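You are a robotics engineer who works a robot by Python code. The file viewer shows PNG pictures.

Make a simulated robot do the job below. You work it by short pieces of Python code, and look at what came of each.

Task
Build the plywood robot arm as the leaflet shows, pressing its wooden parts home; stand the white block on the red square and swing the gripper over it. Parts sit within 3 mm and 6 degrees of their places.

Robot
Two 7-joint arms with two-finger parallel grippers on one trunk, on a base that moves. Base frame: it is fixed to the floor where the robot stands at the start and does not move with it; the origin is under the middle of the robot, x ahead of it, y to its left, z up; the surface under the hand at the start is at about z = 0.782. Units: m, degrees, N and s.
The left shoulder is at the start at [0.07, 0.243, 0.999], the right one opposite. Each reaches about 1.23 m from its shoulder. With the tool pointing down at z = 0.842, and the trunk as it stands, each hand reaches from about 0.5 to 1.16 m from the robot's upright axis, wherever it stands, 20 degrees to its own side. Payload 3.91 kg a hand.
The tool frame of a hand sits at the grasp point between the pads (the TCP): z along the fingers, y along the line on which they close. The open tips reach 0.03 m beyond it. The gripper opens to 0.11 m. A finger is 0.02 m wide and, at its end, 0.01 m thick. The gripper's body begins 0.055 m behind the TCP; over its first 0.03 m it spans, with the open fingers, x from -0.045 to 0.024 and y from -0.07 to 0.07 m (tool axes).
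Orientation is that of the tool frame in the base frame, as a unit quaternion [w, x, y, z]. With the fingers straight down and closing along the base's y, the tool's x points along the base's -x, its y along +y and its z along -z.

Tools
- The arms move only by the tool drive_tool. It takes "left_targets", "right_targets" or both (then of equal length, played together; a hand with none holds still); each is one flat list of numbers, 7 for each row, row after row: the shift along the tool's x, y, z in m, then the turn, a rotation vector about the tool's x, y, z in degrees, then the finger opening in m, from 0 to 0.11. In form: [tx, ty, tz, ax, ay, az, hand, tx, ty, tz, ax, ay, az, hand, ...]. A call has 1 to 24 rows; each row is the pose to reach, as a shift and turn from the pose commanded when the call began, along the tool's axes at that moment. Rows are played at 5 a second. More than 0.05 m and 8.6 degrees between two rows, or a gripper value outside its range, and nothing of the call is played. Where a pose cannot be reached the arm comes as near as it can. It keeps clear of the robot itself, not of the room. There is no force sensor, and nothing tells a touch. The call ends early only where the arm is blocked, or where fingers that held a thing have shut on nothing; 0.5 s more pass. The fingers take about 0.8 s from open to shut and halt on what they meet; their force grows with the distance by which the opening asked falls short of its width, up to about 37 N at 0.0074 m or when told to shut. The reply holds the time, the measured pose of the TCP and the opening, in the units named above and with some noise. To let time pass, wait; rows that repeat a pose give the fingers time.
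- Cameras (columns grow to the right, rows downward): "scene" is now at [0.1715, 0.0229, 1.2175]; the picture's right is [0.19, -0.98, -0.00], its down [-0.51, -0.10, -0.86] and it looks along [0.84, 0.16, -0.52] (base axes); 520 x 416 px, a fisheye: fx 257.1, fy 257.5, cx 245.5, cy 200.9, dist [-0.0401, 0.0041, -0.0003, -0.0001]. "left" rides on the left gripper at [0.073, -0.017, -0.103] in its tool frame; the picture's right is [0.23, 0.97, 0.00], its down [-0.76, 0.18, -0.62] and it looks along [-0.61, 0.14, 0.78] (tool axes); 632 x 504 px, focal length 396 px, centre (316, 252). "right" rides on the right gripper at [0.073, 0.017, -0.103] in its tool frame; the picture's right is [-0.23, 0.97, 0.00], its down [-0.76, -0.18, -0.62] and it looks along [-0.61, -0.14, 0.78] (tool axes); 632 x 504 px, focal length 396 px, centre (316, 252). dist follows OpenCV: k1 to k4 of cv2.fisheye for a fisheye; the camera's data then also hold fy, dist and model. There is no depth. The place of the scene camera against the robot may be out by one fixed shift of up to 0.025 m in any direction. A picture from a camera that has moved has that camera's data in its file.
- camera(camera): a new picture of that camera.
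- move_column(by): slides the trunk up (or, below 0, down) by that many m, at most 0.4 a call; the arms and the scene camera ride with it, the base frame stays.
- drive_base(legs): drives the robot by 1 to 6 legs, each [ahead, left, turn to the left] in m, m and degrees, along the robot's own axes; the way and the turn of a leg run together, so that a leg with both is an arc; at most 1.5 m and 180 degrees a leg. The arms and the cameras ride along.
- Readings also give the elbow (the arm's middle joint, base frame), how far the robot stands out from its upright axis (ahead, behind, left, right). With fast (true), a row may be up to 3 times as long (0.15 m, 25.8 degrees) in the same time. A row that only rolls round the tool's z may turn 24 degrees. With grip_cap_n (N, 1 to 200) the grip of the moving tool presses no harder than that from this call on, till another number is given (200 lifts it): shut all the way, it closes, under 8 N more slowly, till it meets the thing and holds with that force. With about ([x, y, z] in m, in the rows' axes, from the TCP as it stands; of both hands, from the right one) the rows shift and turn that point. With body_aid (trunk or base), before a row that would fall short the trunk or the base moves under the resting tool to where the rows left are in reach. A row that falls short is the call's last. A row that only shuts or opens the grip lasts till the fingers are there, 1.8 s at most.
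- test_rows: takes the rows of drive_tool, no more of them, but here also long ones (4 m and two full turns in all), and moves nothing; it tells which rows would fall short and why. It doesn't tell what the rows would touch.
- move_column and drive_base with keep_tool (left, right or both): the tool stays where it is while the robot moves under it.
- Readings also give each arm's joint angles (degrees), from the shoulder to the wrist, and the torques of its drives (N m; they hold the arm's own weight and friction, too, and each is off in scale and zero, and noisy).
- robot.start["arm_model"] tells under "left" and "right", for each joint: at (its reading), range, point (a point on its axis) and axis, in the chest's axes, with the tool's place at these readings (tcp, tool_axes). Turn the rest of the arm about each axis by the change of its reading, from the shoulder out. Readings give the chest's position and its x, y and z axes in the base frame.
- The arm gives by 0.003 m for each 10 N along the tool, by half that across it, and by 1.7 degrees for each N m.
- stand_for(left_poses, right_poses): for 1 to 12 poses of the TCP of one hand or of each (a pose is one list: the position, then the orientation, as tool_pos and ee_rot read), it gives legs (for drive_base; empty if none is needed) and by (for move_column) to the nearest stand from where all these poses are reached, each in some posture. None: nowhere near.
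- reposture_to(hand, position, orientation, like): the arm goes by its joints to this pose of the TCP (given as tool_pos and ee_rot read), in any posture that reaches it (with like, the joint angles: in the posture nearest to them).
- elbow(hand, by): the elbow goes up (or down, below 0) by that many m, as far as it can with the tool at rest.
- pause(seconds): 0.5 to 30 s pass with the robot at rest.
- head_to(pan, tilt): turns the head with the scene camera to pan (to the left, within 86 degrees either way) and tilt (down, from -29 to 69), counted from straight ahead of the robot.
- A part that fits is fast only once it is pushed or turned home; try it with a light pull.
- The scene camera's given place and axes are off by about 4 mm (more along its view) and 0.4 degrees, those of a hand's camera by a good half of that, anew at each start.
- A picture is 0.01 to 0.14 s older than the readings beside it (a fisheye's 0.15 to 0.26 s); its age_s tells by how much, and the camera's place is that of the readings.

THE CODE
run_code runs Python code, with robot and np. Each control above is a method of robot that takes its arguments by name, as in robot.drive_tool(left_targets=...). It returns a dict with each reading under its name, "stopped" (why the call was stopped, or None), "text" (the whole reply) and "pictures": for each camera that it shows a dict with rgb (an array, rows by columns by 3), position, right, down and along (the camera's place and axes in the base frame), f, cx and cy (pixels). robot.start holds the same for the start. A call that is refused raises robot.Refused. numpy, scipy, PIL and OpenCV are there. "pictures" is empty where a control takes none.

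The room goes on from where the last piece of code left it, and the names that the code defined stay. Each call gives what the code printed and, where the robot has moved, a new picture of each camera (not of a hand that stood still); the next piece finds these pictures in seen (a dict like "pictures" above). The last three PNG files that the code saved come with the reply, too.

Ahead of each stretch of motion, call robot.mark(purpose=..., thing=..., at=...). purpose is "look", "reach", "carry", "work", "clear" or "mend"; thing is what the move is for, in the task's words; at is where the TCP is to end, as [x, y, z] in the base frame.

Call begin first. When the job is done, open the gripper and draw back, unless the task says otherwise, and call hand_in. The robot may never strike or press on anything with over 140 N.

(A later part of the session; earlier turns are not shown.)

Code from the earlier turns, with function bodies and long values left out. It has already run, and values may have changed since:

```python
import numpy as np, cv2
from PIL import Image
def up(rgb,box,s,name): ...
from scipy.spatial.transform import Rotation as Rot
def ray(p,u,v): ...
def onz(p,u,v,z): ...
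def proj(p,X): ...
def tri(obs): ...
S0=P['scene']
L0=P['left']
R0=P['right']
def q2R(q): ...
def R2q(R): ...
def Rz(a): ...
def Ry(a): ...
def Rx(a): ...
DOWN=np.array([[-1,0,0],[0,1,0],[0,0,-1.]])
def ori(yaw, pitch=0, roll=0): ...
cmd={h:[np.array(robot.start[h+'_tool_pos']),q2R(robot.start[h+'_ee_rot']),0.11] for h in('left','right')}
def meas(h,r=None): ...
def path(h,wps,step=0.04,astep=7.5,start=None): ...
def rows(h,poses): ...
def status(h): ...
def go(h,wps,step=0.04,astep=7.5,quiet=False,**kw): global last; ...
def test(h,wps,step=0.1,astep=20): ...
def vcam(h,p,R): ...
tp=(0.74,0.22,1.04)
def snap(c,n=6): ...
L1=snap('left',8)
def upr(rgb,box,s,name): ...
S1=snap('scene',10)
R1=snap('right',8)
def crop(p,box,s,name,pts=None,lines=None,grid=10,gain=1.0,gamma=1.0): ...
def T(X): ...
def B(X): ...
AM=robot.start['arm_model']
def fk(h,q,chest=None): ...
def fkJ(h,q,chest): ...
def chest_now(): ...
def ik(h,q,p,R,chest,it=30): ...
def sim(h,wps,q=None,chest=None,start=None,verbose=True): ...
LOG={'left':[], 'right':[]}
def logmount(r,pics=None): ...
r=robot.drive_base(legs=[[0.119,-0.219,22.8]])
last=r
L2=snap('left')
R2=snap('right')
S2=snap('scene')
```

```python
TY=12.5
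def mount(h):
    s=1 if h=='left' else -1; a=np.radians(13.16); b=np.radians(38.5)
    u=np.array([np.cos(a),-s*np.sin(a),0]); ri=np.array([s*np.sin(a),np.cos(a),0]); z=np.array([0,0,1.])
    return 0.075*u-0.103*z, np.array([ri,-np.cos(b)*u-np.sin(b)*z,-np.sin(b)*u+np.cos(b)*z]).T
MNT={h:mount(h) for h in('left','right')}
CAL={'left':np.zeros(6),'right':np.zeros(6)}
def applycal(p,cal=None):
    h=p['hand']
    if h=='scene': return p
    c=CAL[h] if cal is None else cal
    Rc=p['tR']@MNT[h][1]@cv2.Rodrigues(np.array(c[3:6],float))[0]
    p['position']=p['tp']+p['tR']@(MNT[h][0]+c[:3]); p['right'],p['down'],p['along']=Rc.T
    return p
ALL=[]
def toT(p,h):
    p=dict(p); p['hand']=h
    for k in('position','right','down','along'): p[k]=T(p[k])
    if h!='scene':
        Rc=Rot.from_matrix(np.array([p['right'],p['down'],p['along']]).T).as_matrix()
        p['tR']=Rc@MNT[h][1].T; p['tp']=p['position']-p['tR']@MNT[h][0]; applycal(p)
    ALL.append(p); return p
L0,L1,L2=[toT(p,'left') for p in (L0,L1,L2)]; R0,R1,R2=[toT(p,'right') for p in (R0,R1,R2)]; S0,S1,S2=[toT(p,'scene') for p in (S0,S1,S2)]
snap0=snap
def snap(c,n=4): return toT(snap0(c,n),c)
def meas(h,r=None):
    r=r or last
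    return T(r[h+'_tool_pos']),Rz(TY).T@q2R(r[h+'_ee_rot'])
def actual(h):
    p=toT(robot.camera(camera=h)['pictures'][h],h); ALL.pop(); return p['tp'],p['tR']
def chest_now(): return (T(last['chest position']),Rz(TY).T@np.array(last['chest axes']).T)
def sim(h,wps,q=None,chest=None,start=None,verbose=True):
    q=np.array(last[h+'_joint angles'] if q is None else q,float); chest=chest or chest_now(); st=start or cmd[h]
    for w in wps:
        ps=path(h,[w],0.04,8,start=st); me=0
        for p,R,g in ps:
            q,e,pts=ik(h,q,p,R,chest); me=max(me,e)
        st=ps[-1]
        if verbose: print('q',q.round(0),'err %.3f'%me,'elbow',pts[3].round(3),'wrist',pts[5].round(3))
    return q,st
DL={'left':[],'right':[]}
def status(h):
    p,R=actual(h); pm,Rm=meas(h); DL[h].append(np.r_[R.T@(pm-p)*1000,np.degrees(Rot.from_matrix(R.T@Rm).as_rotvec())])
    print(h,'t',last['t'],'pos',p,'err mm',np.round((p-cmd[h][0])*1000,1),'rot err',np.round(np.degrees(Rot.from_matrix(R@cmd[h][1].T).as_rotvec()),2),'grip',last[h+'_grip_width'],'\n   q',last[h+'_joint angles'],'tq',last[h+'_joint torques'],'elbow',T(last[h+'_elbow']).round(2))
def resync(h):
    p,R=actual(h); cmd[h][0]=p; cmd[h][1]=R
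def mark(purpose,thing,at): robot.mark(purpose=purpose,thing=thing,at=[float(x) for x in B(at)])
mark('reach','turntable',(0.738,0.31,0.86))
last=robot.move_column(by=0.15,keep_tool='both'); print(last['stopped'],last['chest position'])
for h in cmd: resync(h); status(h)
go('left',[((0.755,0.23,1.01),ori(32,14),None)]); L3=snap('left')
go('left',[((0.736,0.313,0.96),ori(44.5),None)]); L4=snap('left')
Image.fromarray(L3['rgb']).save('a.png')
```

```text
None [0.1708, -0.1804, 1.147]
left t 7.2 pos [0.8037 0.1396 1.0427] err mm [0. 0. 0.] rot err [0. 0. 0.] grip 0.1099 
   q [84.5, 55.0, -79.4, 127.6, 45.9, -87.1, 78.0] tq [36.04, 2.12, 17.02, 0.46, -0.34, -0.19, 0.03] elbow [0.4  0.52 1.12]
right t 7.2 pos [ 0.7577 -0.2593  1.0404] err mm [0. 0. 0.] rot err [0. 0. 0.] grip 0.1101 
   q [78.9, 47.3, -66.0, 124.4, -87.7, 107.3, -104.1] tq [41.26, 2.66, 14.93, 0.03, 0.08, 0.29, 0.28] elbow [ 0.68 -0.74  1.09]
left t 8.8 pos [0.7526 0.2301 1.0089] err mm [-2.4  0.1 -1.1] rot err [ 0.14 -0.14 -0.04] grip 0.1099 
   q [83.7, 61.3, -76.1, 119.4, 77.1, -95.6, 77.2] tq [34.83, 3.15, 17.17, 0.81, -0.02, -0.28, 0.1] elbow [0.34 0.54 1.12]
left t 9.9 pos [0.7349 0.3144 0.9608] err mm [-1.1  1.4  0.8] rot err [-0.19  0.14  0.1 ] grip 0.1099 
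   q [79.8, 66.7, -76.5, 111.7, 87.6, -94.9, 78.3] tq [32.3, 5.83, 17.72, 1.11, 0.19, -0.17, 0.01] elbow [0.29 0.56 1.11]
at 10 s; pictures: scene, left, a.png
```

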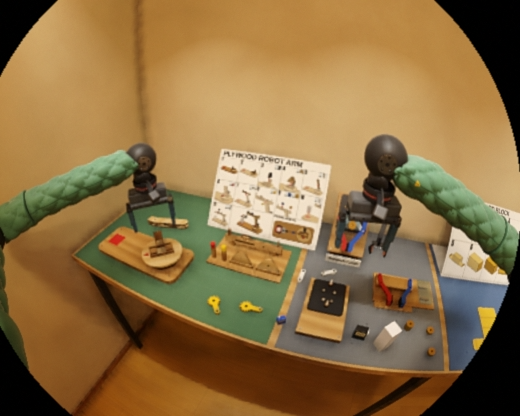

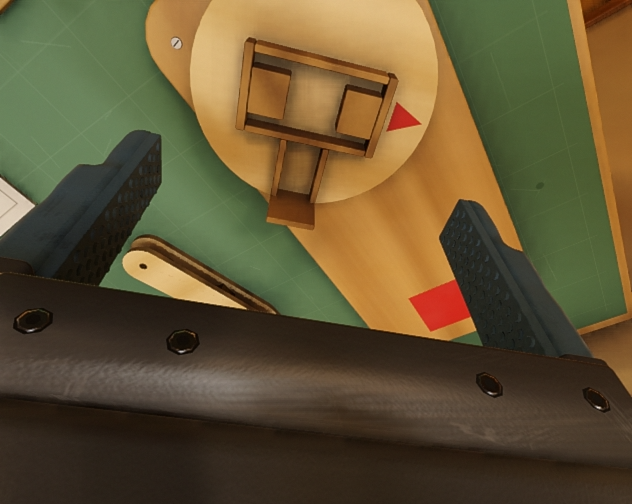

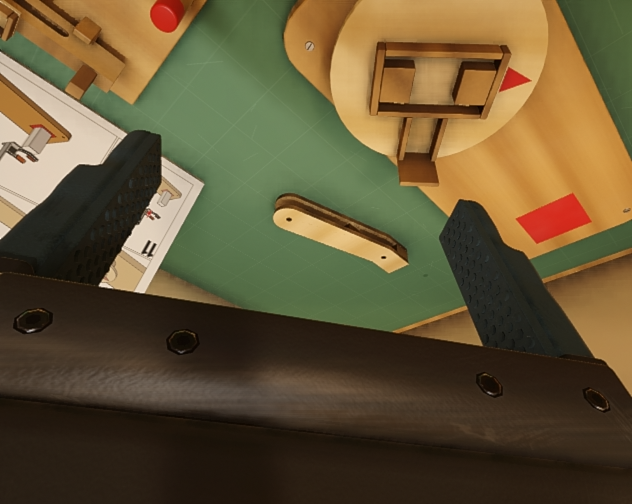

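```python
from scipy.optimize import least_squares
from scipy.ndimage import map_coordinates, label
def blob(p,u,v,r=6,f=lambda c:-c.sum(-1)):
    s=8
    for _ in range(2):
        g=np.arange(-r*s,r*s+1)/s; U,V=np.meshgrid(u+g,v+g)
        im=map_coordinates(f(p['rgb'].astype(float)),[V,U],order=1,mode='nearest')
        rr=np.hypot(U-u,V-v); bg=np.median(im[(rr>r-1)&(rr<r)]); inn=np.where(rr<r*0.5,im,-1e9); pk=np.percentile(im[rr<r*0.5],92)
        lab,n=label((im>(bg+pk)/2)&(rr<r)); m=lab==lab.flat[inn.argmax()]
        hull=cv2.convexHull(np.stack([U[m],V[m]],1).astype(np.float32)); M=cv2.moments(hull); u,v=M['m10']/M['m00'],M['m01']/M['m00']
    return (u,v)
def edge2d(p,a,b,w=2.5,f=None,t0=0.15,t1=0.85):
    a=np.array(a,float);b=np.array(b,float); d=(b-a); L=np.linalg.norm(d); d/=L; n=np.array([-d[1],d[0]])
    ts=np.linspace(t0,t1,max(5,int(L))); o=np.arange(-w,w+.01,.25)
    X=a+ts[:,None,None]*(b-a)+o[None,:,None]*n
    im=p['rgb'].astype(float); ch=[im[...,i] for i in range(3)] if f is None else [f(im)]
    G=sum(np.gradient(map_coordinates(c,[X[...,1],X[...,0]],order=3,mode='nearest'),axis=1)**2 for c in ch)
    W=np.clip(G-0.4*G.max(1,keepdims=True),0,None); off=(W*o).sum(1)/W.sum(1)
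    k=np.polyfit(ts,off,1)
    for _ in range(2):
        e=np.abs(off-np.polyval(k,ts)); m=e<=max(0.25,np.percentile(e,75)); k=np.polyfit(ts[m],off[m],1)
    return a+n*k[1], b+n*(k[0]+k[1])
def isect(l1,l2):
    h=lambda l:np.cross(np.r_[l[0],1],np.r_[l[1],1]); x=np.cross(h(l1),h(l2)); return x[:2]/x[2]
def poly2d(p,pts,**k):
    for _ in range(2):
        n=len(pts); ls=[edge2d(p,pts[i],pts[(i+1)%n],**k) for i in range(n)]
        pts=[isect(ls[i-1],ls[i]) for i in range(n)]
    return pts
OB={}
def add(name,p,uv): OB.setdefault(name,[]).append((p,uv[0],uv[1]))
blue=lambda c:c[...,2]
add('h1',L2,blob(L2,496,44.7,7));add('h1',L3,blob(L3,289,219,5));add('h1',L4,blob(L4,143,266,7))
add('h2',L2,blob(L2,608.5,79.6,7));add('h2',L3,blob(L3,383,257,5));add('h2',L0,blob(L0,580.5,244,6))
add('screw',L0,blob(L0,374.5,140.3,7,lambda c:cv2.morphologyEx(c[...,2],cv2.MORPH_CLOSE,np.ones((3,3)))))
add('screw',L3,blob(L3,309,46,9,lambda c:cv2.morphologyEx(c[...,2],cv2.MORPH_CLOSE,np.ones((3,3)))))
add('screw',L4,blob(L4,176,43,10,lambda c:cv2.morphologyEx(c[...,2],cv2.MORPH_CLOSE,np.ones((5,5)))))
grn=lambda c:c[...,1]
for p,pts in [(L0,[(526.5,25),(560,13.5),(538,46)]),(L4,[(397.5,100.5),(422,124),(386,130)])]:
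    for i,uv in enumerate(poly2d(p,pts,f=grn,w=1.5)): add('arrow%d'%i,p,uv)
add('arrow1',L3,isect(edge2d(L3,(508,66),(530,80),f=grn,t0=.3),edge2d(L3,(502,91),(530,80),f=grn,t0=.3)))
sq3=poly2d(L3,[(515.5,218),(573.5,193),(591,220),(536,243)],f=grn)
add('sq0',L3,sq3[0]);add('sq3',L3,sq3[3])
e1=edge2d(L4,(408.5,297),(452,281),f=grn);e2=edge2d(L4,(408.5,297),(431,331),f=grn);e3=edge2d(L4,(431,331),(468,318),f=grn)
add('sq0',L4,isect(e1,e2));add('sq3',L4,isect(e2,e3))
for n,o in OB.items(): print(n,*tri(o))
crop(L4,(220,20,440,240),7,'a.png',gamma=0.8);crop(L3,(350,20,550,200),7,'b.png',gamma=0.8)
print(DL)
```

```text
h1 [0.9403 0.3581 0.8024] [array([ 0.9, -2.1]), array([0.2, 1.8]), array([-0.9, -0.5])]
h2 [0.9012 0.4733 0.8065] [array([ 2.5, -2.3]), array([0. , 0.6]), array([-0.7,  1.9])]
screw [0.7952 0.2473 0.7896] [array([1. , 0.6]), array([-0.8, -0.5]), array([ 0.6, -1.2])]
arrow0 [0.6956 0.3428 0.8157] [array([ 1.4, -0.7]), array([-1.3, -0.8])]
arrow1 [0.688 0.361 0.822] [array([2.1, 0.3]), array([-1. , -1.2]), array([ 0.1, -0.7])]
arrow2 [0.7092 0.3571 0.8139] [array([ 1.4, -0.6]), array([-1.2, -0.8])]
sq0 [0.7689 0.5433 0.7767] [array([ 0., -0.]), array([-0.1,  0. ])]
sq3 [0.7701 0.607  0.7739] [array([ 0., -0.]), array([-0.,  0.])]
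{'left': [array([ 0.3548,  0.0261, -0.3649,  0.0129,  0.0317, -0.016 ]), array([-1.542 ,  0.8242, -1.4044, -0.0124,  0.02  , -0.091 ]), array([ 0.0015, -1.4796,  1.2979,  0.0068, -0.0739, -0.0247])], 'right': [array([-0.3581, -0.8209, -0.9225, -0.0424,  0.0854, -0.0487])]}
at 10 s; pictures: a.png, b.png
```

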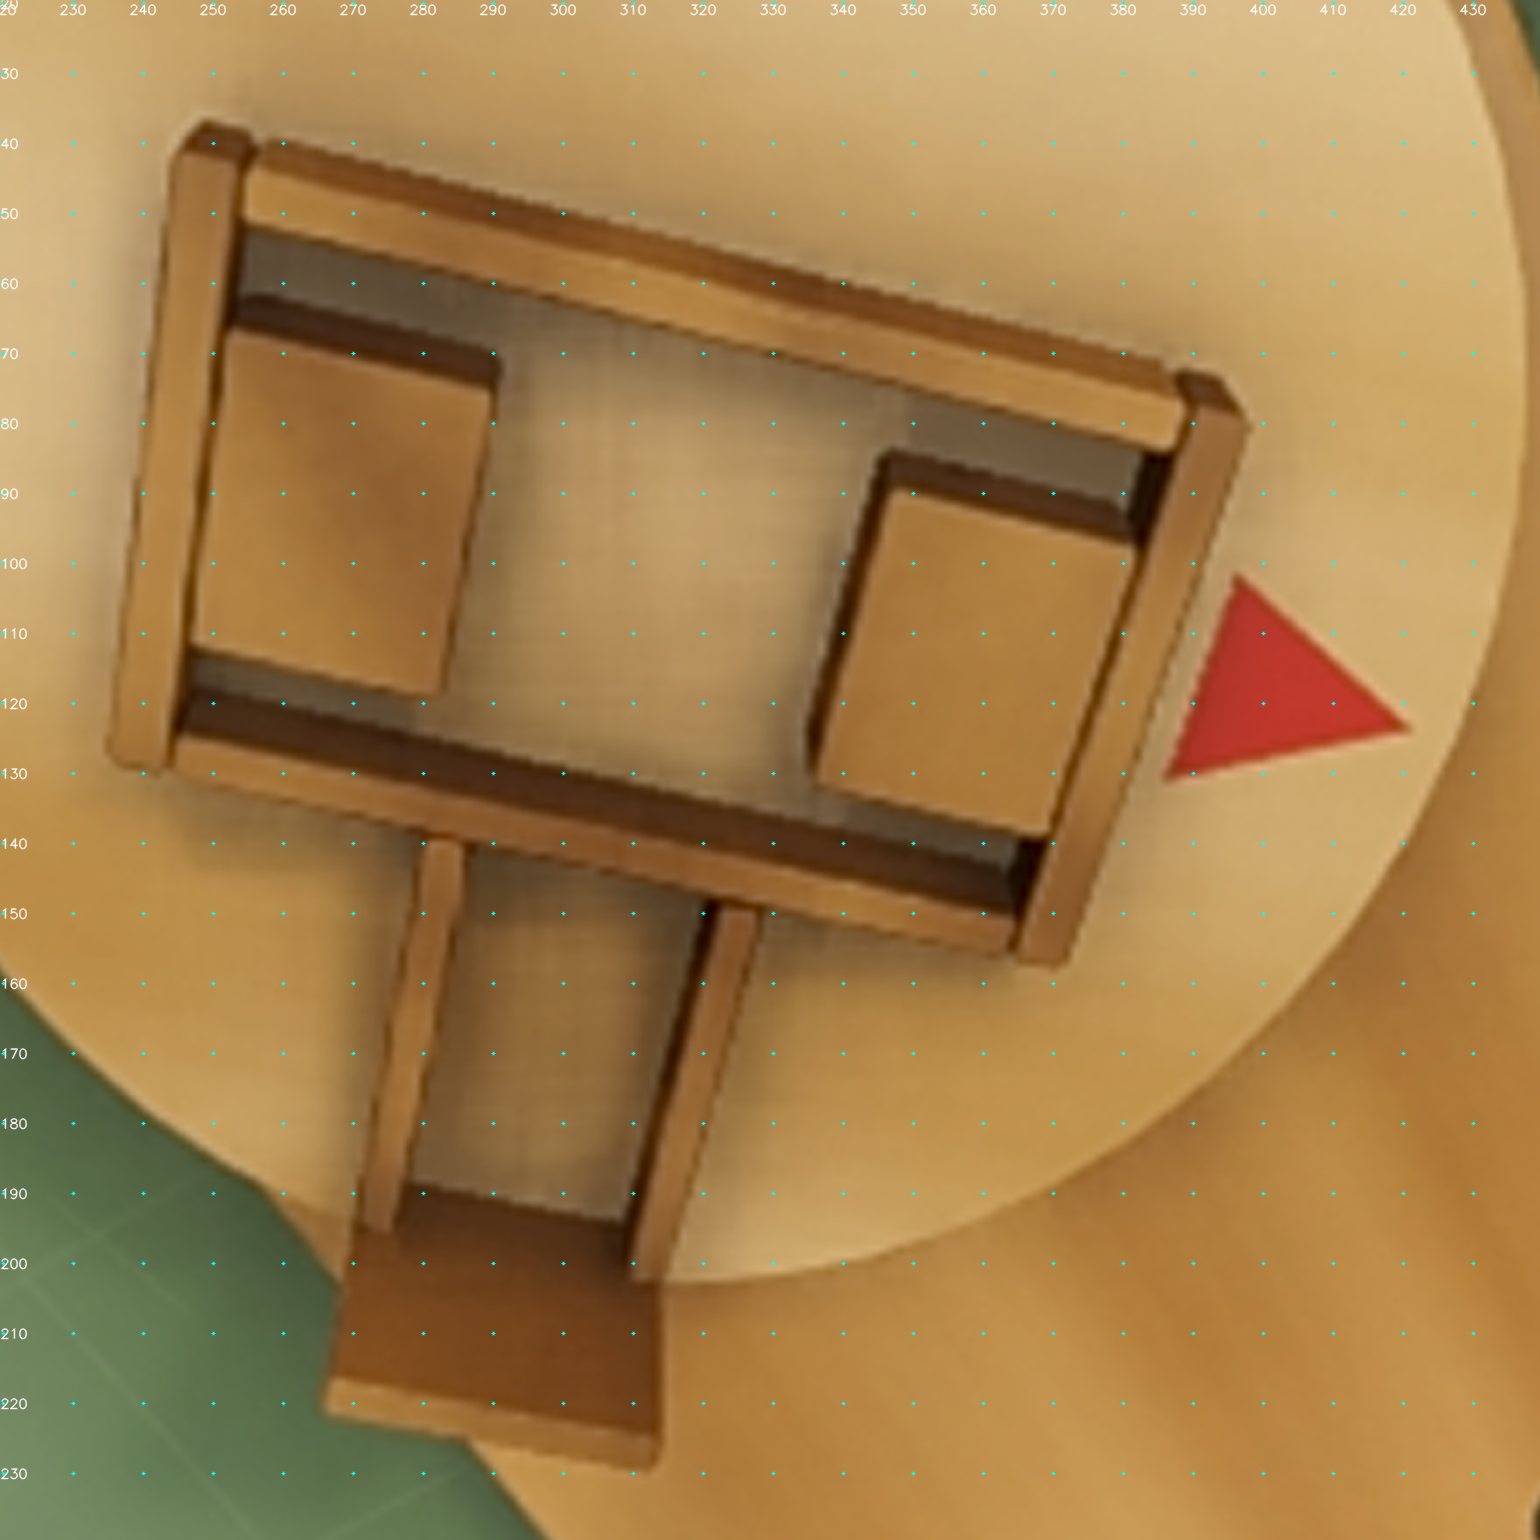

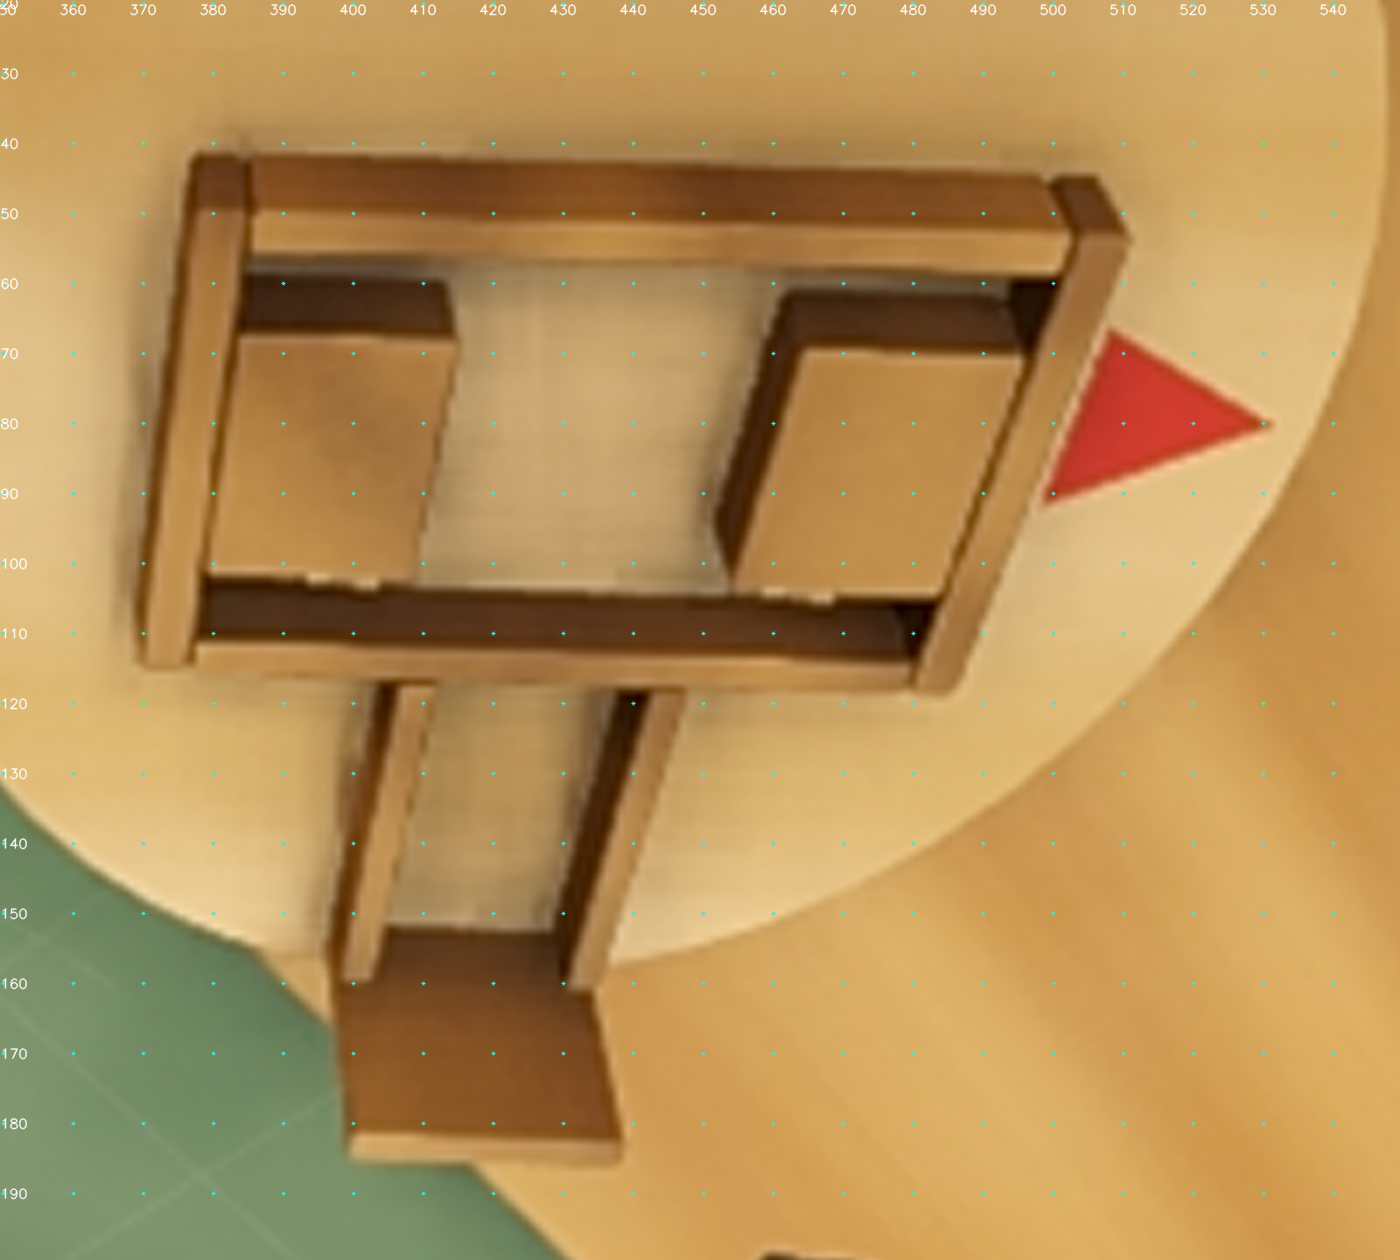

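```python
print(R0['tp'],R1['tp'],np.degrees(Rot.from_matrix(R0['tR']@R1['tR'].T).as_rotvec()))
print(cmd['right'][0],actual('right')[0],meas('right')[0],np.degrees(Rot.from_matrix(cmd['right'][1]@actual('right')[1].T).as_rotvec()))
print(L4['tp'],actual('left')[0],toT(seen['left'],'left')['tp'],toT(last['pictures']['left'],'left')['tp'] if last['pictures'] else None,meas('left')[0])
r=robot.test_rows(left_targets=[0,0,0.01,0,0,0,0.11]); print({k:v for k,v in r.items() if k!='pictures'})
def BA(h,names,sp=0.0008,sr=0.05,spx=0.3,verbose=True):
    pics=[]
    for n in names:
        for p,u,v in OB[n]:
            if p['hand']==h and not any(p is q for q in pics): pics.append(p)
    for p in pics: p.setdefault('tp0',p['tp'].copy()); p.setdefault('tR0',p['tR'].copy())
    X0=np.array([tri(OB[n])[0] for n in names])
    def res(x):
        c=x[:6]; d=x[6:6+6*len(pics)].reshape(-1,6); X=x[6+6*len(pics):].reshape(-1,3)
        for p,e in zip(pics,d):
            p['tp']=p['tp0']+e[:3]; p['tR']=cv2.Rodrigues(e[3:].copy())[0]@p['tR0']; applycal(p,c)
        out=[c[:3]/0.003,c[3:]/np.radians(0.3),(d[:,:3]/sp).ravel(),(d[:,3:]/np.radians(sr)).ravel()]
        for n,Xn in zip(names,X):
            for p,u,v in OB[n]: out.append((proj(p,Xn)[0]-[u,v])/spx)
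        return np.concatenate(out)
    s=least_squares(res,np.r_[CAL[h],np.zeros(6*len(pics)),X0.ravel()],x_scale=1e-3); res(s.x)
    cov=np.linalg.inv(s.jac.T@s.jac); sd=np.sqrt(np.diag(cov))
    print('cost',2*s.cost,'cal mm',s.x[:3]*1e3,'deg',np.degrees(s.x[3:6]),'sd',sd[:3]*1e3,np.degrees(sd[3:6]))
    print((s.x[6:6+6*len(pics)].reshape(-1,6)*[1e3,1e3,1e3,57.3,57.3,57.3]).round(2))
    for n in names: print(n,*tri(OB[n]))
    return s.x[:6]
c=BA('left',list(OB))
```

```text
[ 0.5698 -0.2929  1.0401] [ 0.5708 -0.2943  1.0401] [ 0.0634 -0.0114  0.061 ]
[ 0.7577 -0.2593  1.0404] [ 0.7579 -0.2592  1.04  ] [ 0.7584 -0.2598  1.041 ] [0.0022 0.0082 0.0026]
[0.7349 0.3144 0.9608] [0.7349 0.3144 0.9608] [0.7349 0.3144 0.9608] None [0.736  0.3133 0.9595]
{'stopped': None, 'text': 'every row is in reach', 'every row is in reach': ''}
cost 8.54606582591746 cal mm [ 1.2733  0.0809 -1.9353] deg [-0.0952  0.3405  0.028 ] sd [1.4366 1.3679 1.4395] [0.2226 0.194  0.2055]
[[-0.26 -0.22 -0.53 -0.01  0.01  0.  ]
 [ 0.53  0.81  1.    0.01 -0.01  0.01]
 [-0.23 -0.56 -0.56 -0.    0.01  0.  ]
 [-0.04 -0.03  0.09  0.   -0.   -0.01]]
h1 [0.9368 0.359  0.8044] [array([ 0., -0.]), array([0., 0.]), array([-0., -0.])]
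h2 [0.9029 0.4821 0.803 ] [array([-0., -0.]), array([ 0.1, -0. ]), array([-0.1,  0.1])]
screw [0.7906 0.2476 0.7994] [array([ 0. , -0.1]), array([-0.1,  0.1]), array([ 0.1, -0.1])]
arrow0 [0.6929 0.3379 0.8314] [array([ 0., -0.]), array([-0., -0.])]
arrow1 [0.6857 0.3581 0.8313] [array([-0., -0.]), array([-0.1,  0. ]), array([ 0.1, -0. ])]
arrow2 [0.7056 0.3509 0.8312] [array([ 0., -0.]), array([-0., -0.])]
sq0 [0.761  0.524  0.7979] [array([-0.,  0.]), array([ 0., -0.])]
sq3 [0.7609 0.5788 0.7992] [array([-0.1,  0. ]), array([ 0.1, -0. ])]
at 10 s; pictures: scene
```

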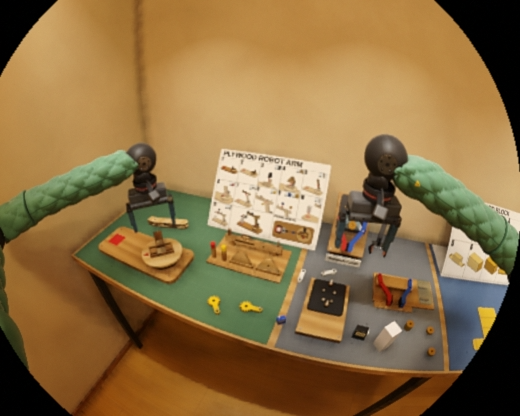

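```python
c=BA('left',list(OB),sp=0.00003,sr=0.003,spx=0.15)
```

```text
cost 163.7136172511165 cal mm [ 8.1194 -4.1552  0.4292] deg [-1.5199  0.4503  0.0028] sd [0.6032 0.3225 0.2549] [0.1005 0.0841 0.0752]
[[-0.02 -0.   -0.02 -0.    0.    0.  ]
 [ 0.08  0.01  0.03  0.   -0.   -0.  ]
 [-0.05 -0.01 -0.02 -0.    0.    0.  ]
 [-0.01  0.    0.    0.    0.   -0.  ]]
h1 [0.9384 0.3578 0.8073] [array([ 0.2, -0.4]), array([-0.1,  0.6]), array([ 0. , -0.3])]
h2 [0.9048 0.4822 0.8056] [array([ 0.2, -0.1]), array([ 0. , -0.2]), array([0. , 0.3])]
screw [0.7931 0.2464 0.7961] [array([-0.1, -0.5]), array([-0.3,  0.7]), array([ 0.2, -0.1])]
arrow0 [0.6939 0.3389 0.8239] [array([-0.1,  0. ]), array([0.1, 0.1])]
arrow1 [0.6864 0.3593 0.8245] [array([0.3, 0. ]), array([-0.1, -0.2]), array([-0. , -0.1])]
arrow2 [0.7072 0.3529 0.8227] [array([-0.,  0.]), array([0., 0.])]
sq0 [0.7665 0.5416 0.7853] [array([-0.3,  0.1]), array([ 0.4, -0.1])]
sq3 [0.7681 0.609  0.7811] [array([-0.4,  0.1]), array([ 0.4, -0.1])]
at 10 s; pictures: none, as the robot has not moved
```

```python
def addpoly(name,p,pts,**k):
    q=poly2d(p,pts,**k)
    for i,uv in enumerate(q): add(name+str(i),p,uv)
    return np.round(np.array(q)-pts,1).tolist()
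print(addpoly('blkA',L4,[(252,66.3),(290.3,75.3),(282,119.3),(247,111.8)],w=1.2))
print(addpoly('blkB',L4,[(347,89),(382,97.5),(369,139.3),(336,131.5)],w=1.2))
print(addpoly('blkA',L3,[(383.5,67.2),(414.8,68),(408,103),(379,101.7)],w=1.2))
print(addpoly('blkB',L3,[(464,69),(496,70),(483.5,105),(454,104)],w=1.2))
print(addpoly('blkA',L0,[(427,111.5),(450,92.7),(467.3,115.5),(444.5,133.7)],w=1.2))
print(addpoly('blkB',L0,[(489,60),(515.3,38.2),(531.7,65),(505,86)],w=1.2))
for n in ['blkA2','blkA3','blkB2','blkB3']: OB[n]=[o for o in OB[n] if o[0] is not L3]
c=BA('left',list(OB)); CAL['left']=c
disc=[(191,70),(198,122),(220,157.5),(255,188),(320,202.6),(380,185.3),(420,138.8),(437.5,70),(432,30)]
def circ(Pts):
    Pts=np.array(Pts)[:,:2]; A=np.c_[2*Pts,np.ones(len(Pts))]; k=np.linalg.lstsq(A,(Pts**2).sum(1),rcond=None)[0]; r=np.sqrt(k[2]+k[0]**2+k[1]**2); return k[:2],r,np.std(np.linalg.norm(Pts-k[:2],axis=1))
print(circ([onz(L4,u,v,0.831) for u,v in disc]))
print([onz(L3,*uv,0.7985) for uv in sq3])
```

```text
[[0.4, 0.1], [-0.2, 0.2], [0.3, 0.3], [-0.5, -0.4]]
[[-0.0, 0.3], [0.2, 0.4], [-0.4, -0.2], [-0.6, -0.2]]
[[-0.9, -0.1], [1.1, -0.1], [0.4, 1.0], [-0.2, -0.8]]
[[0.5, 0.1], [0.2, 0.8], [0.0, -0.4], [-0.4, 0.7]]
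[[-0.1, 0.1], [-0.4, -0.0], [0.9, 0.1], [-0.6, 1.0]]
[[-0.4, 0.2], [0.5, -0.5], [0.2, 0.4], [0.3, 0.3]]
cost 31.098601609731446 cal mm [ 0.9451  0.2401 -2.0036] deg [-0.016   0.3389  0.0354] sd [1.2725 1.2535 1.4148] [0.1779 0.1827 0.2018]
[[-0.26 -0.25 -0.55 -0.01  0.01  0.  ]
 [ 0.57  0.82  1.03  0.02 -0.01  0.01]
 [-0.28 -0.53 -0.5  -0.01  0.    0.  ]
 [-0.02 -0.04  0.02  0.01 -0.   -0.02]]
h1 [0.9368 0.3591 0.804 ] [array([-0., -0.]), array([0. , 0.1]), array([-0., -0.])]
h2 [0.9027 0.482  0.8028] [array([-0., -0.]), array([ 0.1, -0. ]), array([-0.1,  0.1])]
screw [0.7905 0.2477 0.7992] [array([ 0., -0.]), array([-0.1,  0.1]), array([ 0.1, -0.1])]
arrow0 [0.6928 0.338  0.8316] [array([ 0.1, -0. ]), array([-0.1, -0. ])]
arrow1 [0.6857 0.3582 0.8314] [array([ 0. , -0.1]), array([-0.2,  0. ]), array([ 0.1, -0. ])]
arrow2 [0.7056 0.3509 0.8314] [array([ 0.1, -0. ]), array([-0., -0.])]
sq0 [0.7609 0.5239 0.7978] [array([ 0., -0.]), array([-0.,  0.])]
sq3 [0.7607 0.5785 0.7992] [array([-0.1,  0. ]), array([ 0.1, -0. ])]
blkA0 [0.7494 0.2777 0.8416] [array([-0.1,  0.3]), array([ 0.4, -0.2]), array([-0.3,  0.1])]
blkA1 [0.7343 0.2912 0.8445] [array([ 0.1, -0.4]), array([-0.5,  0.3]), array([ 0.4, -0.2])]
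blkA2 [0.751  0.3083 0.8451] [array([0.5, 0. ]), array([-0.3,  0.3])]
blkA3 [0.7661 0.2941 0.8436] [array([-0.5,  0.1]), array([ 0.2, -0.3])]
blkB0 [0.7127 0.3138 0.8428] [array([ 0., -0.]), array([-0.1,  0.1]), array([ 0. , -0.1])]
blkB1 [0.6986 0.3278 0.8436] [array([-0.,  0.]), array([ 0.2, -0.2]), array([0. , 0.2])]
blkB2 [0.7156 0.3448 0.8434] [array([0.1, 0. ]), array([-0.1,  0. ])]
blkB3 [0.7295 0.3301 0.8446] [array([0.1, 0. ]), array([-0.,  0.])]
(array([0.7322, 0.3117]), np.float64(0.07031203092744372), np.float64(0.0005970367868057535))
[array([0.7607, 0.5231, 0.7985]), array([0.7044, 0.5232, 0.7985]), array([0.7045, 0.5796, 0.7985]), array([0.7608, 0.5795, 0.7985])]
at 10 s; pictures: none, as the robot has not moved
```

```python
mark('reach','turntable',(0.7325,0.3105,0.865))
go('left',[((0.7327,0.3104,0.871),ori(44.85),0.1)],step=0.025); L5=snap('left')
print(actual('right')[0],meas('right')[0],meas('left')[0])
crop(L5,(170,80,450,330),5,'a.png',gamma=0.8,pts=[tri(o)[0] for o in OB.values()],grid=20)
```

```text
left t 11.7 pos [0.7332 0.3113 0.873 ] err mm [0.5 0.9 2. ] rot err [-0.08  0.02 -0.18] grip 0.0996 
   q [74.8, 66.4, -80.2, 111.3, 82.6, -87.9, 78.3] tq [32.83, 8.11, 18.4, 3.0, 0.29, -0.33, 0.09] elbow [0.29 0.55 1.09]
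[ 0.7565 -0.2585  1.0405] [ 0.7577 -0.2588  1.0414] [0.7335 0.3109 0.8722]
at 12 s; pictures: scene, left, a.png
```

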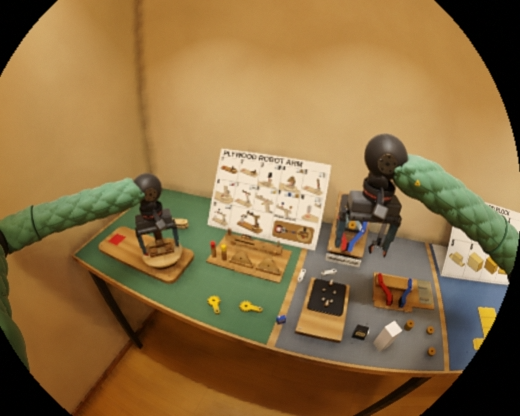

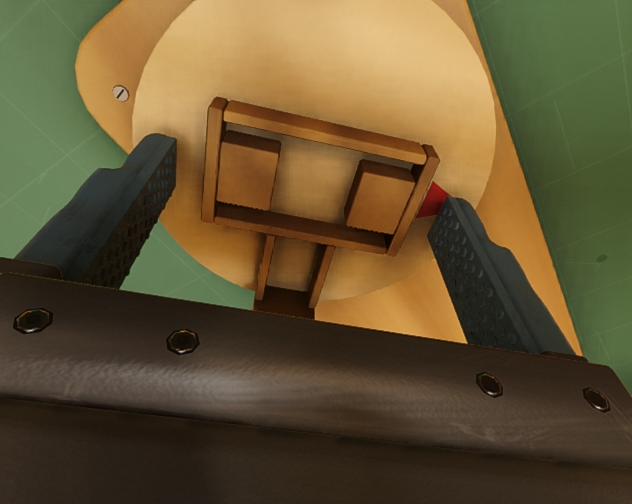

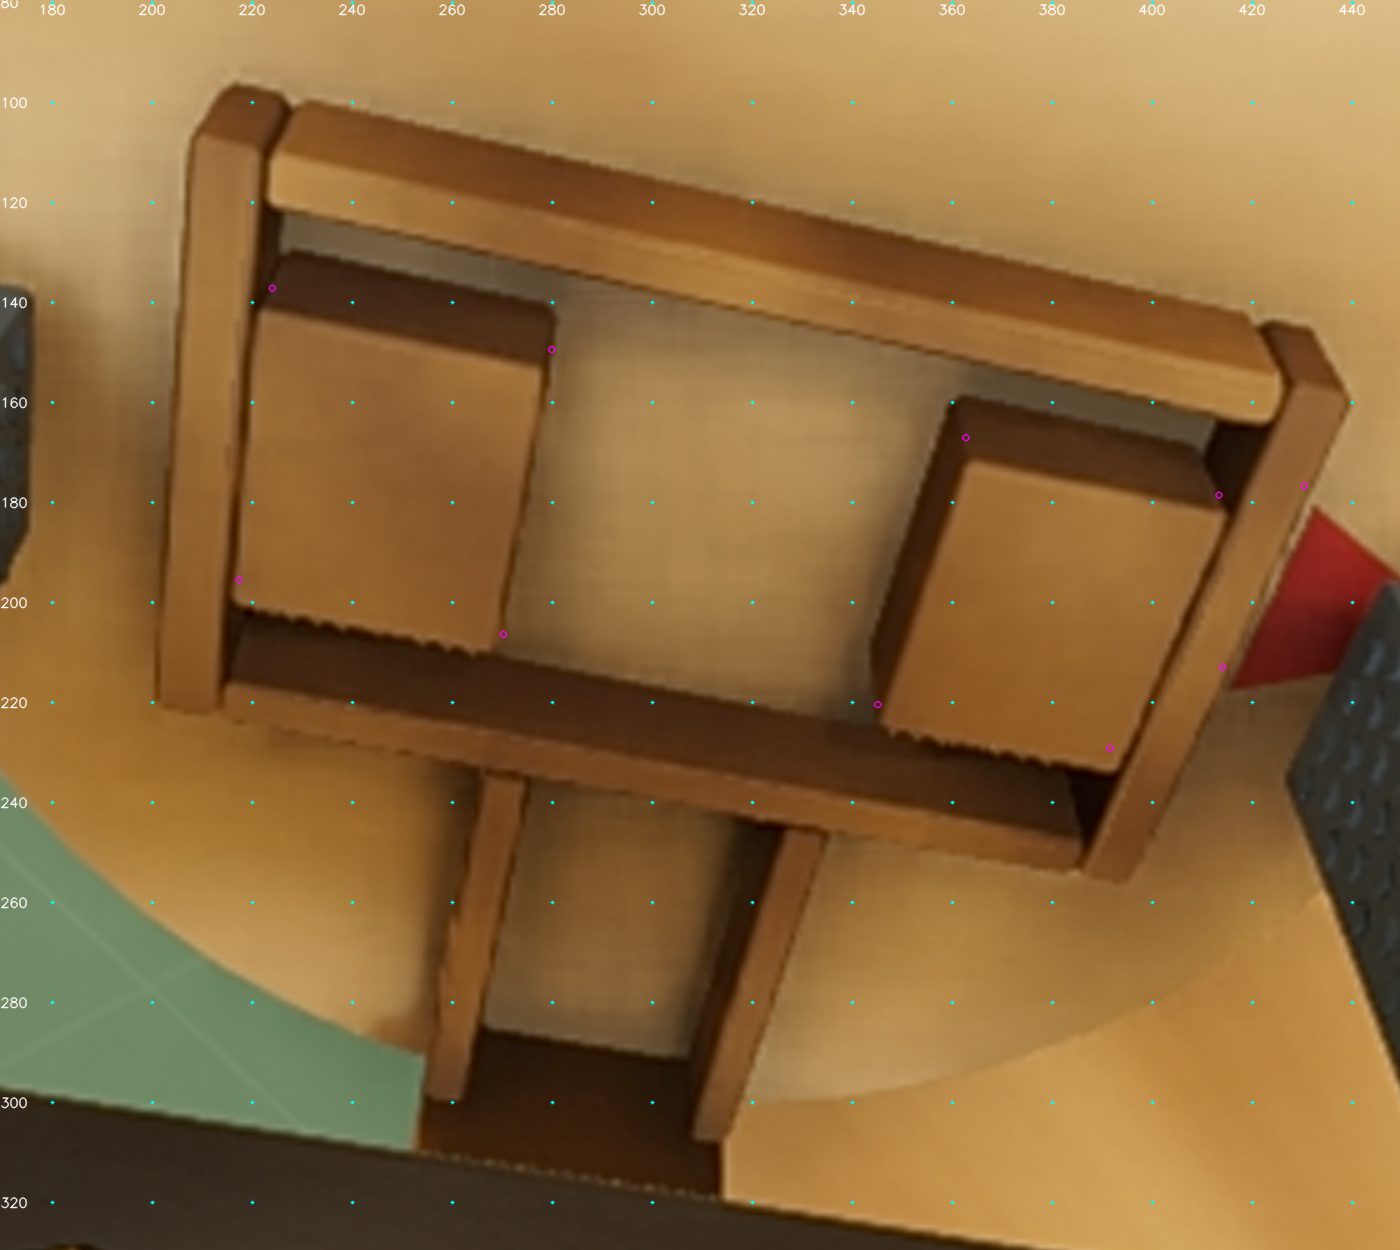

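```python
def prism(poly,z0,z1,R=np.eye(3),t=(0,0,0),use=True,solid=True):
    poly=np.array(poly,float); n=len(poly)
    V=np.r_[np.c_[poly,np.full(n,z0)],np.c_[poly,np.full(n,z1)]]*1e-3@np.array(R).T+np.array(t)
    return dict(V=V,n=n,use=use,solid=solid,poly=poly)
def box(x0,x1,y0,y1,z0,z1,R=np.eye(3),t=(0,0,0),**k): return prism([(x0,y0),(x1,y0),(x1,y1),(x0,y1)],z0,z1,R,t,**k)
def cyl(x,y,r,z0,z1,R=np.eye(3),t=(0,0,0),n=24,**k):
    a=np.arange(n)*2*np.pi/n; return prism(np.c_[x+r*np.cos(a),y+r*np.sin(a)],z0,z1,R,t,**k)
def verts(M): return np.concatenate([m['V'] for m in M])
def tris(M):
    out=[]
    for m in M:
        if not m['solid']: continue
        n=m['n'];V=m['V']
        for i in range(1,n-1): out+= [V[[0,i,i+1]],V[[n,n+i,n+i+1]]]
        for i in range(n): j=(i+1)%n; out+=[V[[i,j,n+j]],V[[i,n+j,n+i]]]
    return np.array(out)
def edges(M,C):
    E=[];o=0
    for m in M:
        n=m['n'];V=m['V']
        if m['use']:
            ax=V[n]-V[0]; nr=np.cross(np.roll(V[:n],-1,0)-V[:n],ax); nr/=np.linalg.norm(nr,axis=1)[:,None]+1e-15; fr=((C-V[:n])*nr).sum(1)>0
            for i in range(n):
                j=(i+1)%n; E+=[(o+i,o+j),(o+n+i,o+n+j)]
                if nr[i]@nr[i-1]<0.85 or fr[i]!=fr[i-1]: E.append((o+i,o+n+i))
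        o+=2*n
    return E
def handmodel(p,R,g,m=0.0):
    g=g*1e3/2
    return [box(-10-m,10+m,s*(g-m),s*(g+10+m),8,30+m,R,p,use=False) for s in(1,-1)]+[box(-10-m,10+m,s*(g-m),s*(g+17+m),-60,12,R,p,use=False) for s in(1,-1)]+[box(-45,20,-75,75,-85,-55,R,p,use=False)]
def visible(C,X,Tr,eps=0.0004):
    D=X-C; L=np.linalg.norm(D,axis=1); D=D/L[:,None]
    e1=Tr[:,1]-Tr[:,0];e2=Tr[:,2]-Tr[:,0];s=C-Tr[:,0]
    nrm=np.cross(e1,e2); det=-D@nrm.T; det[np.abs(det)<1e-16]=1e-16
    q=np.cross(s,e1); u=D@np.cross(e2,s).T/det; v=D@q.T/det; t=(e2*q).sum(1)/det
    return ~((u>1e-6)&(v>1e-6)&(u+v<1-1e-6)&(t>0.02)&(t<L[:,None]-eps)).any(1)
def samples(p,M,ds=2.0):
    V=verts(M); uv=proj(p,V); S=[]
    for i,j in edges(M,p['position']):
        L=np.linalg.norm(uv[j]-uv[i])
        if L<0.3 or L>3000: continue
        k=max(1,int(L/ds)); S+=[(i,j,(a+0.5)/k) for a in range(k)]
    S=np.array(S); I,J,t=S[:,0].astype(int),S[:,1].astype(int),S[:,2:3]
    X=V[I]*(1-t)+V[J]*t; x=proj(p,X); H,W=p['rgb'].shape[:2]
    ok=(x[:,0]>2)&(x[:,0]<W-3)&(x[:,1]>2)&(x[:,1]<H-3)
    if p['hand']=='left': ok&=x[:,1]<268+x[:,0]*0.15
    if p['hand']=='right': ok&=x[:,1]<360-x[:,0]*0.145
    I,J,t,X,x=I[ok],J[ok],t[ok],X[ok],x[ok]
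    occ=list(M)+(handmodel(p['tp'],p['tR'],p.get('g',0.11),1.0) if p['hand']!='scene' else [])+p.get('occ',[])
    ok=visible(p['position'],X,tris(occ)); I,J,t,x=I[ok],J[ok],t[ok],x[ok]
    d=uv[J]-uv[I]; d/=np.linalg.norm(d,axis=1)[:,None]
    return I,J,t,x,np.c_[-d[:,1],d[:,0]]
def search(p,x,n,w,thr=3.0):
    if 'ch' not in p: p['ch']=[cv2.GaussianBlur((p['rgb'][...,i]/255.)**0.7*255,(0,0),0.55) for i in range(3)]
    o=np.arange(-w-1,w+1.01,.25); X=x[:,None]+o[None,:,None]*n[:,None]
    G=np.sqrt(sum(np.gradient(map_coordinates(c,[X[...,1],X[...,0]],order=3,mode='nearest'),.25,axis=1)**2 for c in p['ch']))
    pk=np.zeros_like(G,bool); pk[:,1:-1]=(G[:,1:-1]>G[:,:-2])&(G[:,1:-1]>=G[:,2:]); pk&=np.abs(o)<=w
    sc=G*pk*np.exp(-(o/w)**2); k=np.clip(sc.argmax(1),1,len(o)-2); a=np.arange(len(x)); g=G[a,k]
    den=G[a,k-1]-2*g+G[a,k+1]; off=o[k]+.25*np.clip(.5*(G[a,k-1]-G[a,k+1])/np.where(den<0,den,-1),-1,1)
    return x+n*off[:,None],(sc.max(1)>0)*np.clip((g-thr)/12,0,1)
def fit(model,par,free,pics,ws=(3,2,1.2,1.2),move=True,cal=None,pts=(),prior={},sp=0.0005,sr=0.04,spx=0.8,extra=None,verbose=True):
    par=dict(par); free=list(free); mv=[p for p in pics if p['hand']!='scene'] if move is True else list(move or [])
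    for n in pts:
        for p,u,v in OB[n]:
            if not any(p is q for q in mv): mv.append(p)
    for p in mv: p.setdefault('tp0',p['tp'].copy()); p.setdefault('tR0',p['tR'].copy())
    cal=list(cal or []); nf=len(free); nm=len(mv); nc=len(cal); U=np.r_[[1e-3]*3,[np.pi/180]*3]
    x=np.r_[[par[k] for k in free],np.ravel([np.r_[p['tp']-p['tp0'],Rot.from_matrix(p['tR']@p['tR0'].T).as_rotvec()]/U for p in mv]),np.ravel([CAL[h]/U for h in cal]),np.ravel([tri(OB[n])[0]*1e3 for n in pts])]
    def setx(x):
        for k,v in zip(free,x): par[k]=v
        out=[[(par[k]-m)/s for k,(m,s) in prior.items()]]
        for i,h in enumerate(cal):
            c=x[nf+6*nm+6*i:][:6]; CAL[h]=c*U; out.append(c/[2.2,2.2,2.5,.25,.25,.25])
        for i,p in enumerate(mv):
            e=x[nf+6*i:][:6]*U; p['tp']=p['tp0']+e[:3]; p['tR']=cv2.Rodrigues(e[3:].copy())[0]@p['tR0']; applycal(p); k=p.get('loose',1); out.append(e/np.r_[[sp*k]*3,[np.radians(sr)*k]*3])
        for n,X in zip(pts,x[nf+6*nm+6*nc:].reshape(-1,3)):
            for p,u,v in OB[n]: out.append((proj(p,X*1e-3)[0]-[u,v])/0.25)
        if extra: out.append(extra(par))
        return out
    for w in ws:
        setx(x); D=[]
        for p in pics:
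            I,J,t,uv,n=samples(p,model(par,p)); y,wt=search(p,uv,n,w); m=wt>0; D.append((I[m],J[m],t[m],n[m],y[m],wt[m]))
        def eres():
            o=[]
            for p,(I,J,t,n,y,wt) in zip(pics,D):
                V=verts(model(par,p)); o.append(((proj(p,V[I]*(1-t)+V[J]*t)-y)*n).sum(1))
            return o
        def res(x):
            out=setx(x); c=w/3
            for e,d in zip(eres(),D): out.append(np.sign(e)*c*np.sqrt(np.log1p((e/c)**2))*d[5]/spx)
            return np.concatenate(out)
        s=least_squares(res,x,max_nfev=15); x=s.x
    setx(x); sd=np.sqrt(np.diag(np.linalg.pinv(s.jac.T@s.jac)))
    if verbose:
        print(' '.join('%s=%.2f(%.2f)'%(k,par[k],e) for k,e in zip(free,sd)))
        print(' edges',[(len(e),round(float(np.median(np.abs(e))),2)) for e in eres() if len(e)],'shift',x[nf:nf+6*nm].reshape(-1,6)[:,:3].round(1).tolist())
        for i,h in enumerate(cal): print(' cal',h,(CAL[h]/U).round(2),'sd',sd[nf+6*nm+6*i:][:6].round(2))
    return par
def show(p,M,name,box=None,s=None,gamma=0.8,pad=12,grid=0):
    I,J,t,x,n=samples(p,M,1.5)
    if box is None: box=[int(x[:,0].min()-pad),int(x[:,1].min()-pad),int(x[:,0].max()+pad),int(x[:,1].max()+pad)]
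    s=s or min(8,900/max(box[2]-box[0],box[3]-box[1]))
    im=crop(p,box,s,None,grid=grid,gamma=gamma)
    for u,v in x: cv2.circle(im,(int(((u-box[0]+.5)*s-.5)*16),int(((v-box[1]+.5)*s-.5)*16)),14,(0,255,255),-1,cv2.LINE_AA,4)
    if name: Image.fromarray(im).save(name)
    return im
def tile(ims,name):
    h=max(i.shape[0] for i in ims); Image.fromarray(np.concatenate([np.pad(i,((0,h-i.shape[0]),(0,4),(0,0))) for i in ims],1)).save(name)
def snap(c,n=4):
    p=toT(snap0(c,n),c)
    if c!='scene':
        pm,Rm=meas(c); p['tpc']=p['tp'].copy(); p['tp']=(p['tp']+pm)/2; p['tR']=Rot.from_matrix(np.array([p['tR'],p['tR'],Rm])).mean().as_matrix()
        p['tp0']=p['tp'].copy();p['tR0']=p['tR'].copy(); p['g']=last[c+'_grip_width']; p['cmd']=[np.array(v) for v in cmd[c]]; applycal(p)
        o='left' if c=='right' else 'right'; p['occ']=handmodel(*meas(o),last[o+'_grip_width'],1.5)
    return p
L5=snap('left')
for p,d in((L3,DL['left'][1]),(L4,DL['left'][2])): p['tp0']=p['tp0']+p['tR']@d[:3]/2000
L0['tp0']=(L0['tp0']+T(robot.start['left_tool_pos']))/2; L2['loose']=2
def pose(q,k=''): return Rz(q[k+'a']),np.array([q[k+'x'],q[k+'y'],q[k+'z']])*1e-3
def m_tt(q,p=None):
    R,t=pose(q); h=q['h']
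    if p is not None and p.get('pre'): R=Rz(q['a0'])
    M=[cyl(0,0,q['r'],-6,0,R,t,n=64)]
    for s in(1,-1):
        M+=[box(s*q['wi'],s*q['wo'],-q['li'],q['li'],0,h,R,t),box(-q['wo'],q['wo'],s*q['li'],s*q['lo'],0,h+q['dh'],R,t),
            box(-q['bw'],q['bw'],s*q['bi'],s*q['bo'],0,h,R,t),box(q['wo'],q['pb'],s*q['pi'],s*q['po'],0,q['ph'],R,t)]
    M+=[box(q['pb'],q['pb']+q['pt'],-q['po'],q['po'],0,q['bh'],R,t)]
    return M
TT=dict(x=732.2,y=311,z=831.5,a=0,a0=44.85,h=12,dh=0,r=70.3,wi=18.3,wo=23,li=36.5,lo=41.5,bw=11.8,bi=15.5,bo=35.5,pb=65,pi=11,po=15,ph=12,pt=4,bh=40)
for p in(L0,L3,L4,L5): p['pre']=True
add('screw',L5,blob(L5,120.5,93,13,lambda c:cv2.morphologyEx(c[...,2],cv2.MORPH_CLOSE,np.ones((5,5)))))
PTS=['h1','h2','screw','arrow0','arrow1','arrow2','sq0','sq3']
TT=fit(m_tt,TT,[],[L5],ws=(5,3),sp=0.002)
TT=fit(m_tt,TT,[k for k in TT if k!='a'],[L0,L3,L4,L5],cal=['left'],pts=PTS)
tile([show(L5,m_tt(TT,L5),None,box=(190,85,450,325)),show(L4,m_tt(TT,L4),None,box=(225,25,420,240))],'a.png')
```

```text
edges [(1731, 0.48)] shift [[-0.2, 0.1, -2.7]]
x=731.85(0.73) y=309.36(0.78) z=836.26(1.51) a0=44.52(0.18) h=11.04(0.07) dh=0.24(0.10) r=68.56(0.27) wi=19.18(0.08) wo=22.59(0.09) li=35.68(0.14) lo=40.25(0.16) bw=11.80(0.05) bi=15.27(0.07) bo=34.93(0.14) pb=61.39(0.26) pi=10.72(0.05) po=14.36(0.06) ph=11.19(0.15) pt=1.74(0.42) bh=39.07(0.25)
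 edges [(1142, 0.19), (1181, 0.22), (1357, 0.15), (1748, 0.2)] shift [[-0.1, -0.0, -0.3], [0.4, 0.5, 0.5], [-0.4, -0.5, 0.6], [0.2, 0.1, -0.6], [-0.7, -0.0, -0.9]]
 cal left [ 1.44  0.24 -0.66 -0.17  0.21  0.33] sd [0.7  0.7  1.29 0.06 0.12 0.14]
at 12 s; pictures: a.png
```

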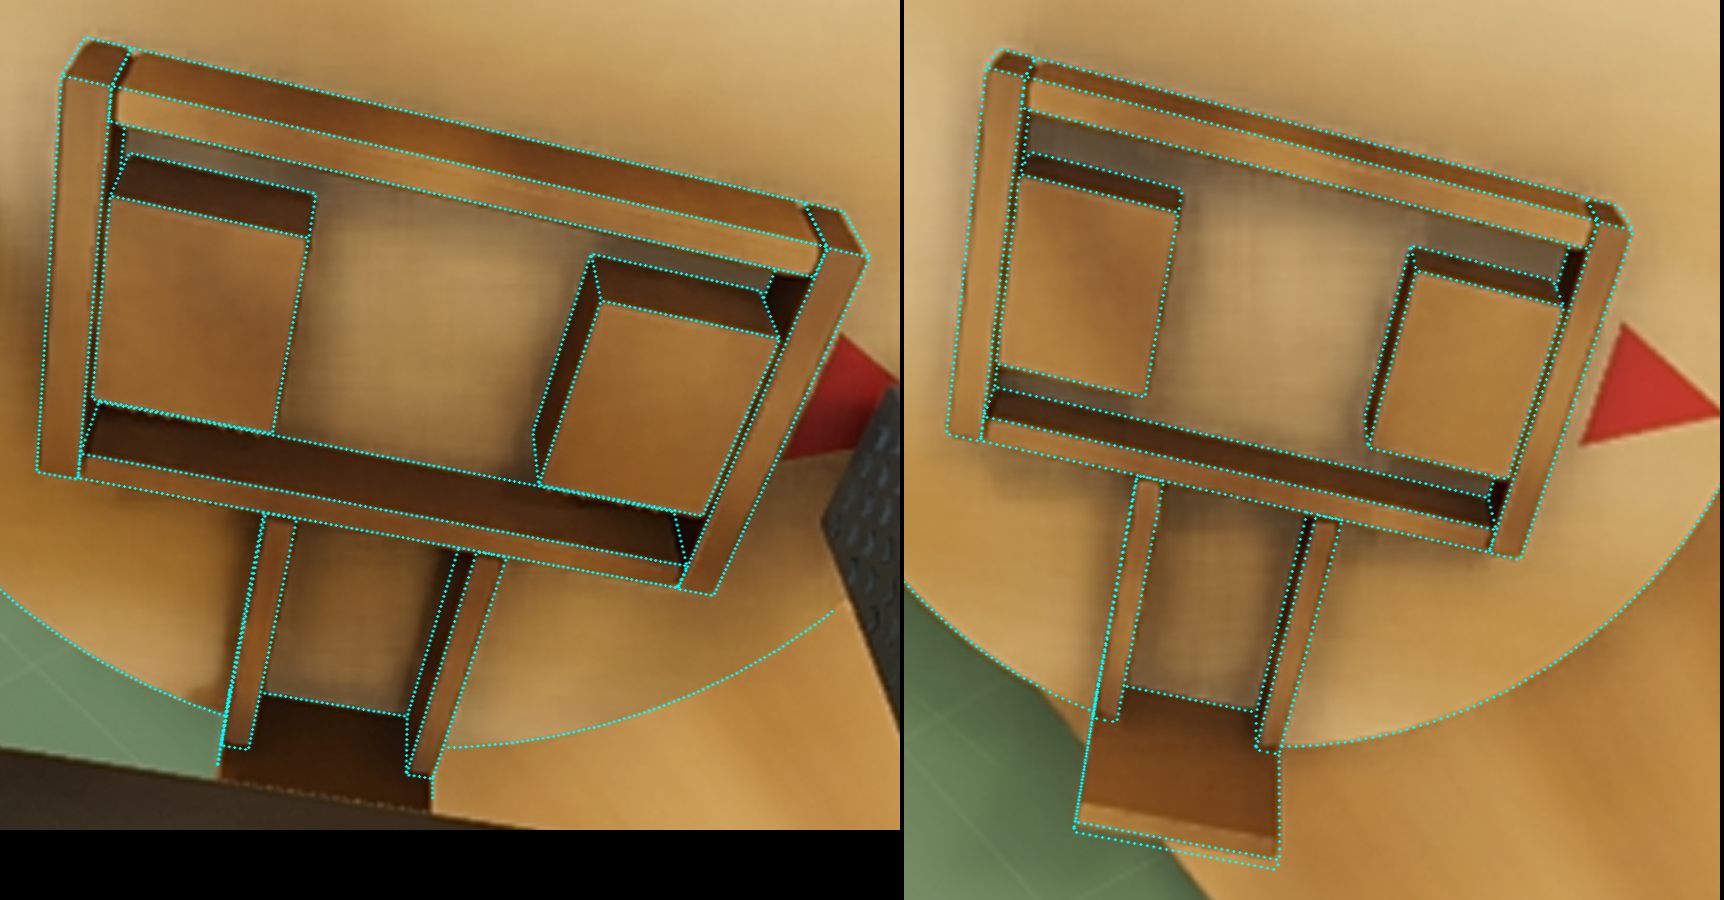

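```python
go('left',[((0.732,0.3095,0.8675),ori(44.6),0.092)],quiet=True)
go('left',[(None,None,0.07)],grip_cap_n=15); L6=snap('left'); L6['pre']=True
print(meas('left')[0])
def hm(p): 
    M=handmodel(p['tp'],p['tR'],p['g']); return [np.r_[m['V'][[4,5,6,7,4,0,1,5]]] for m in M[:2]]
crop(L6,(120,90,480,300),5,'a.png',gamma=0.55,lines=hm(L6),grid=20)
```

```text
left t 13.6 pos [0.7316 0.309  0.8696] err mm [-0.4 -0.5  2.1] rot err [ 0.19 -0.07  0.11] grip 0.0809 
   q [74.5, 66.4, -80.3, 111.5, 82.2, -87.8, 78.6] tq [33.31, 7.06, 18.52, 3.14, 0.35, -0.1, 0.09] elbow [0.29 0.55 1.09]
[0.7313 0.3106 0.8703]
at 14 s; pictures: scene, left, a.png
```

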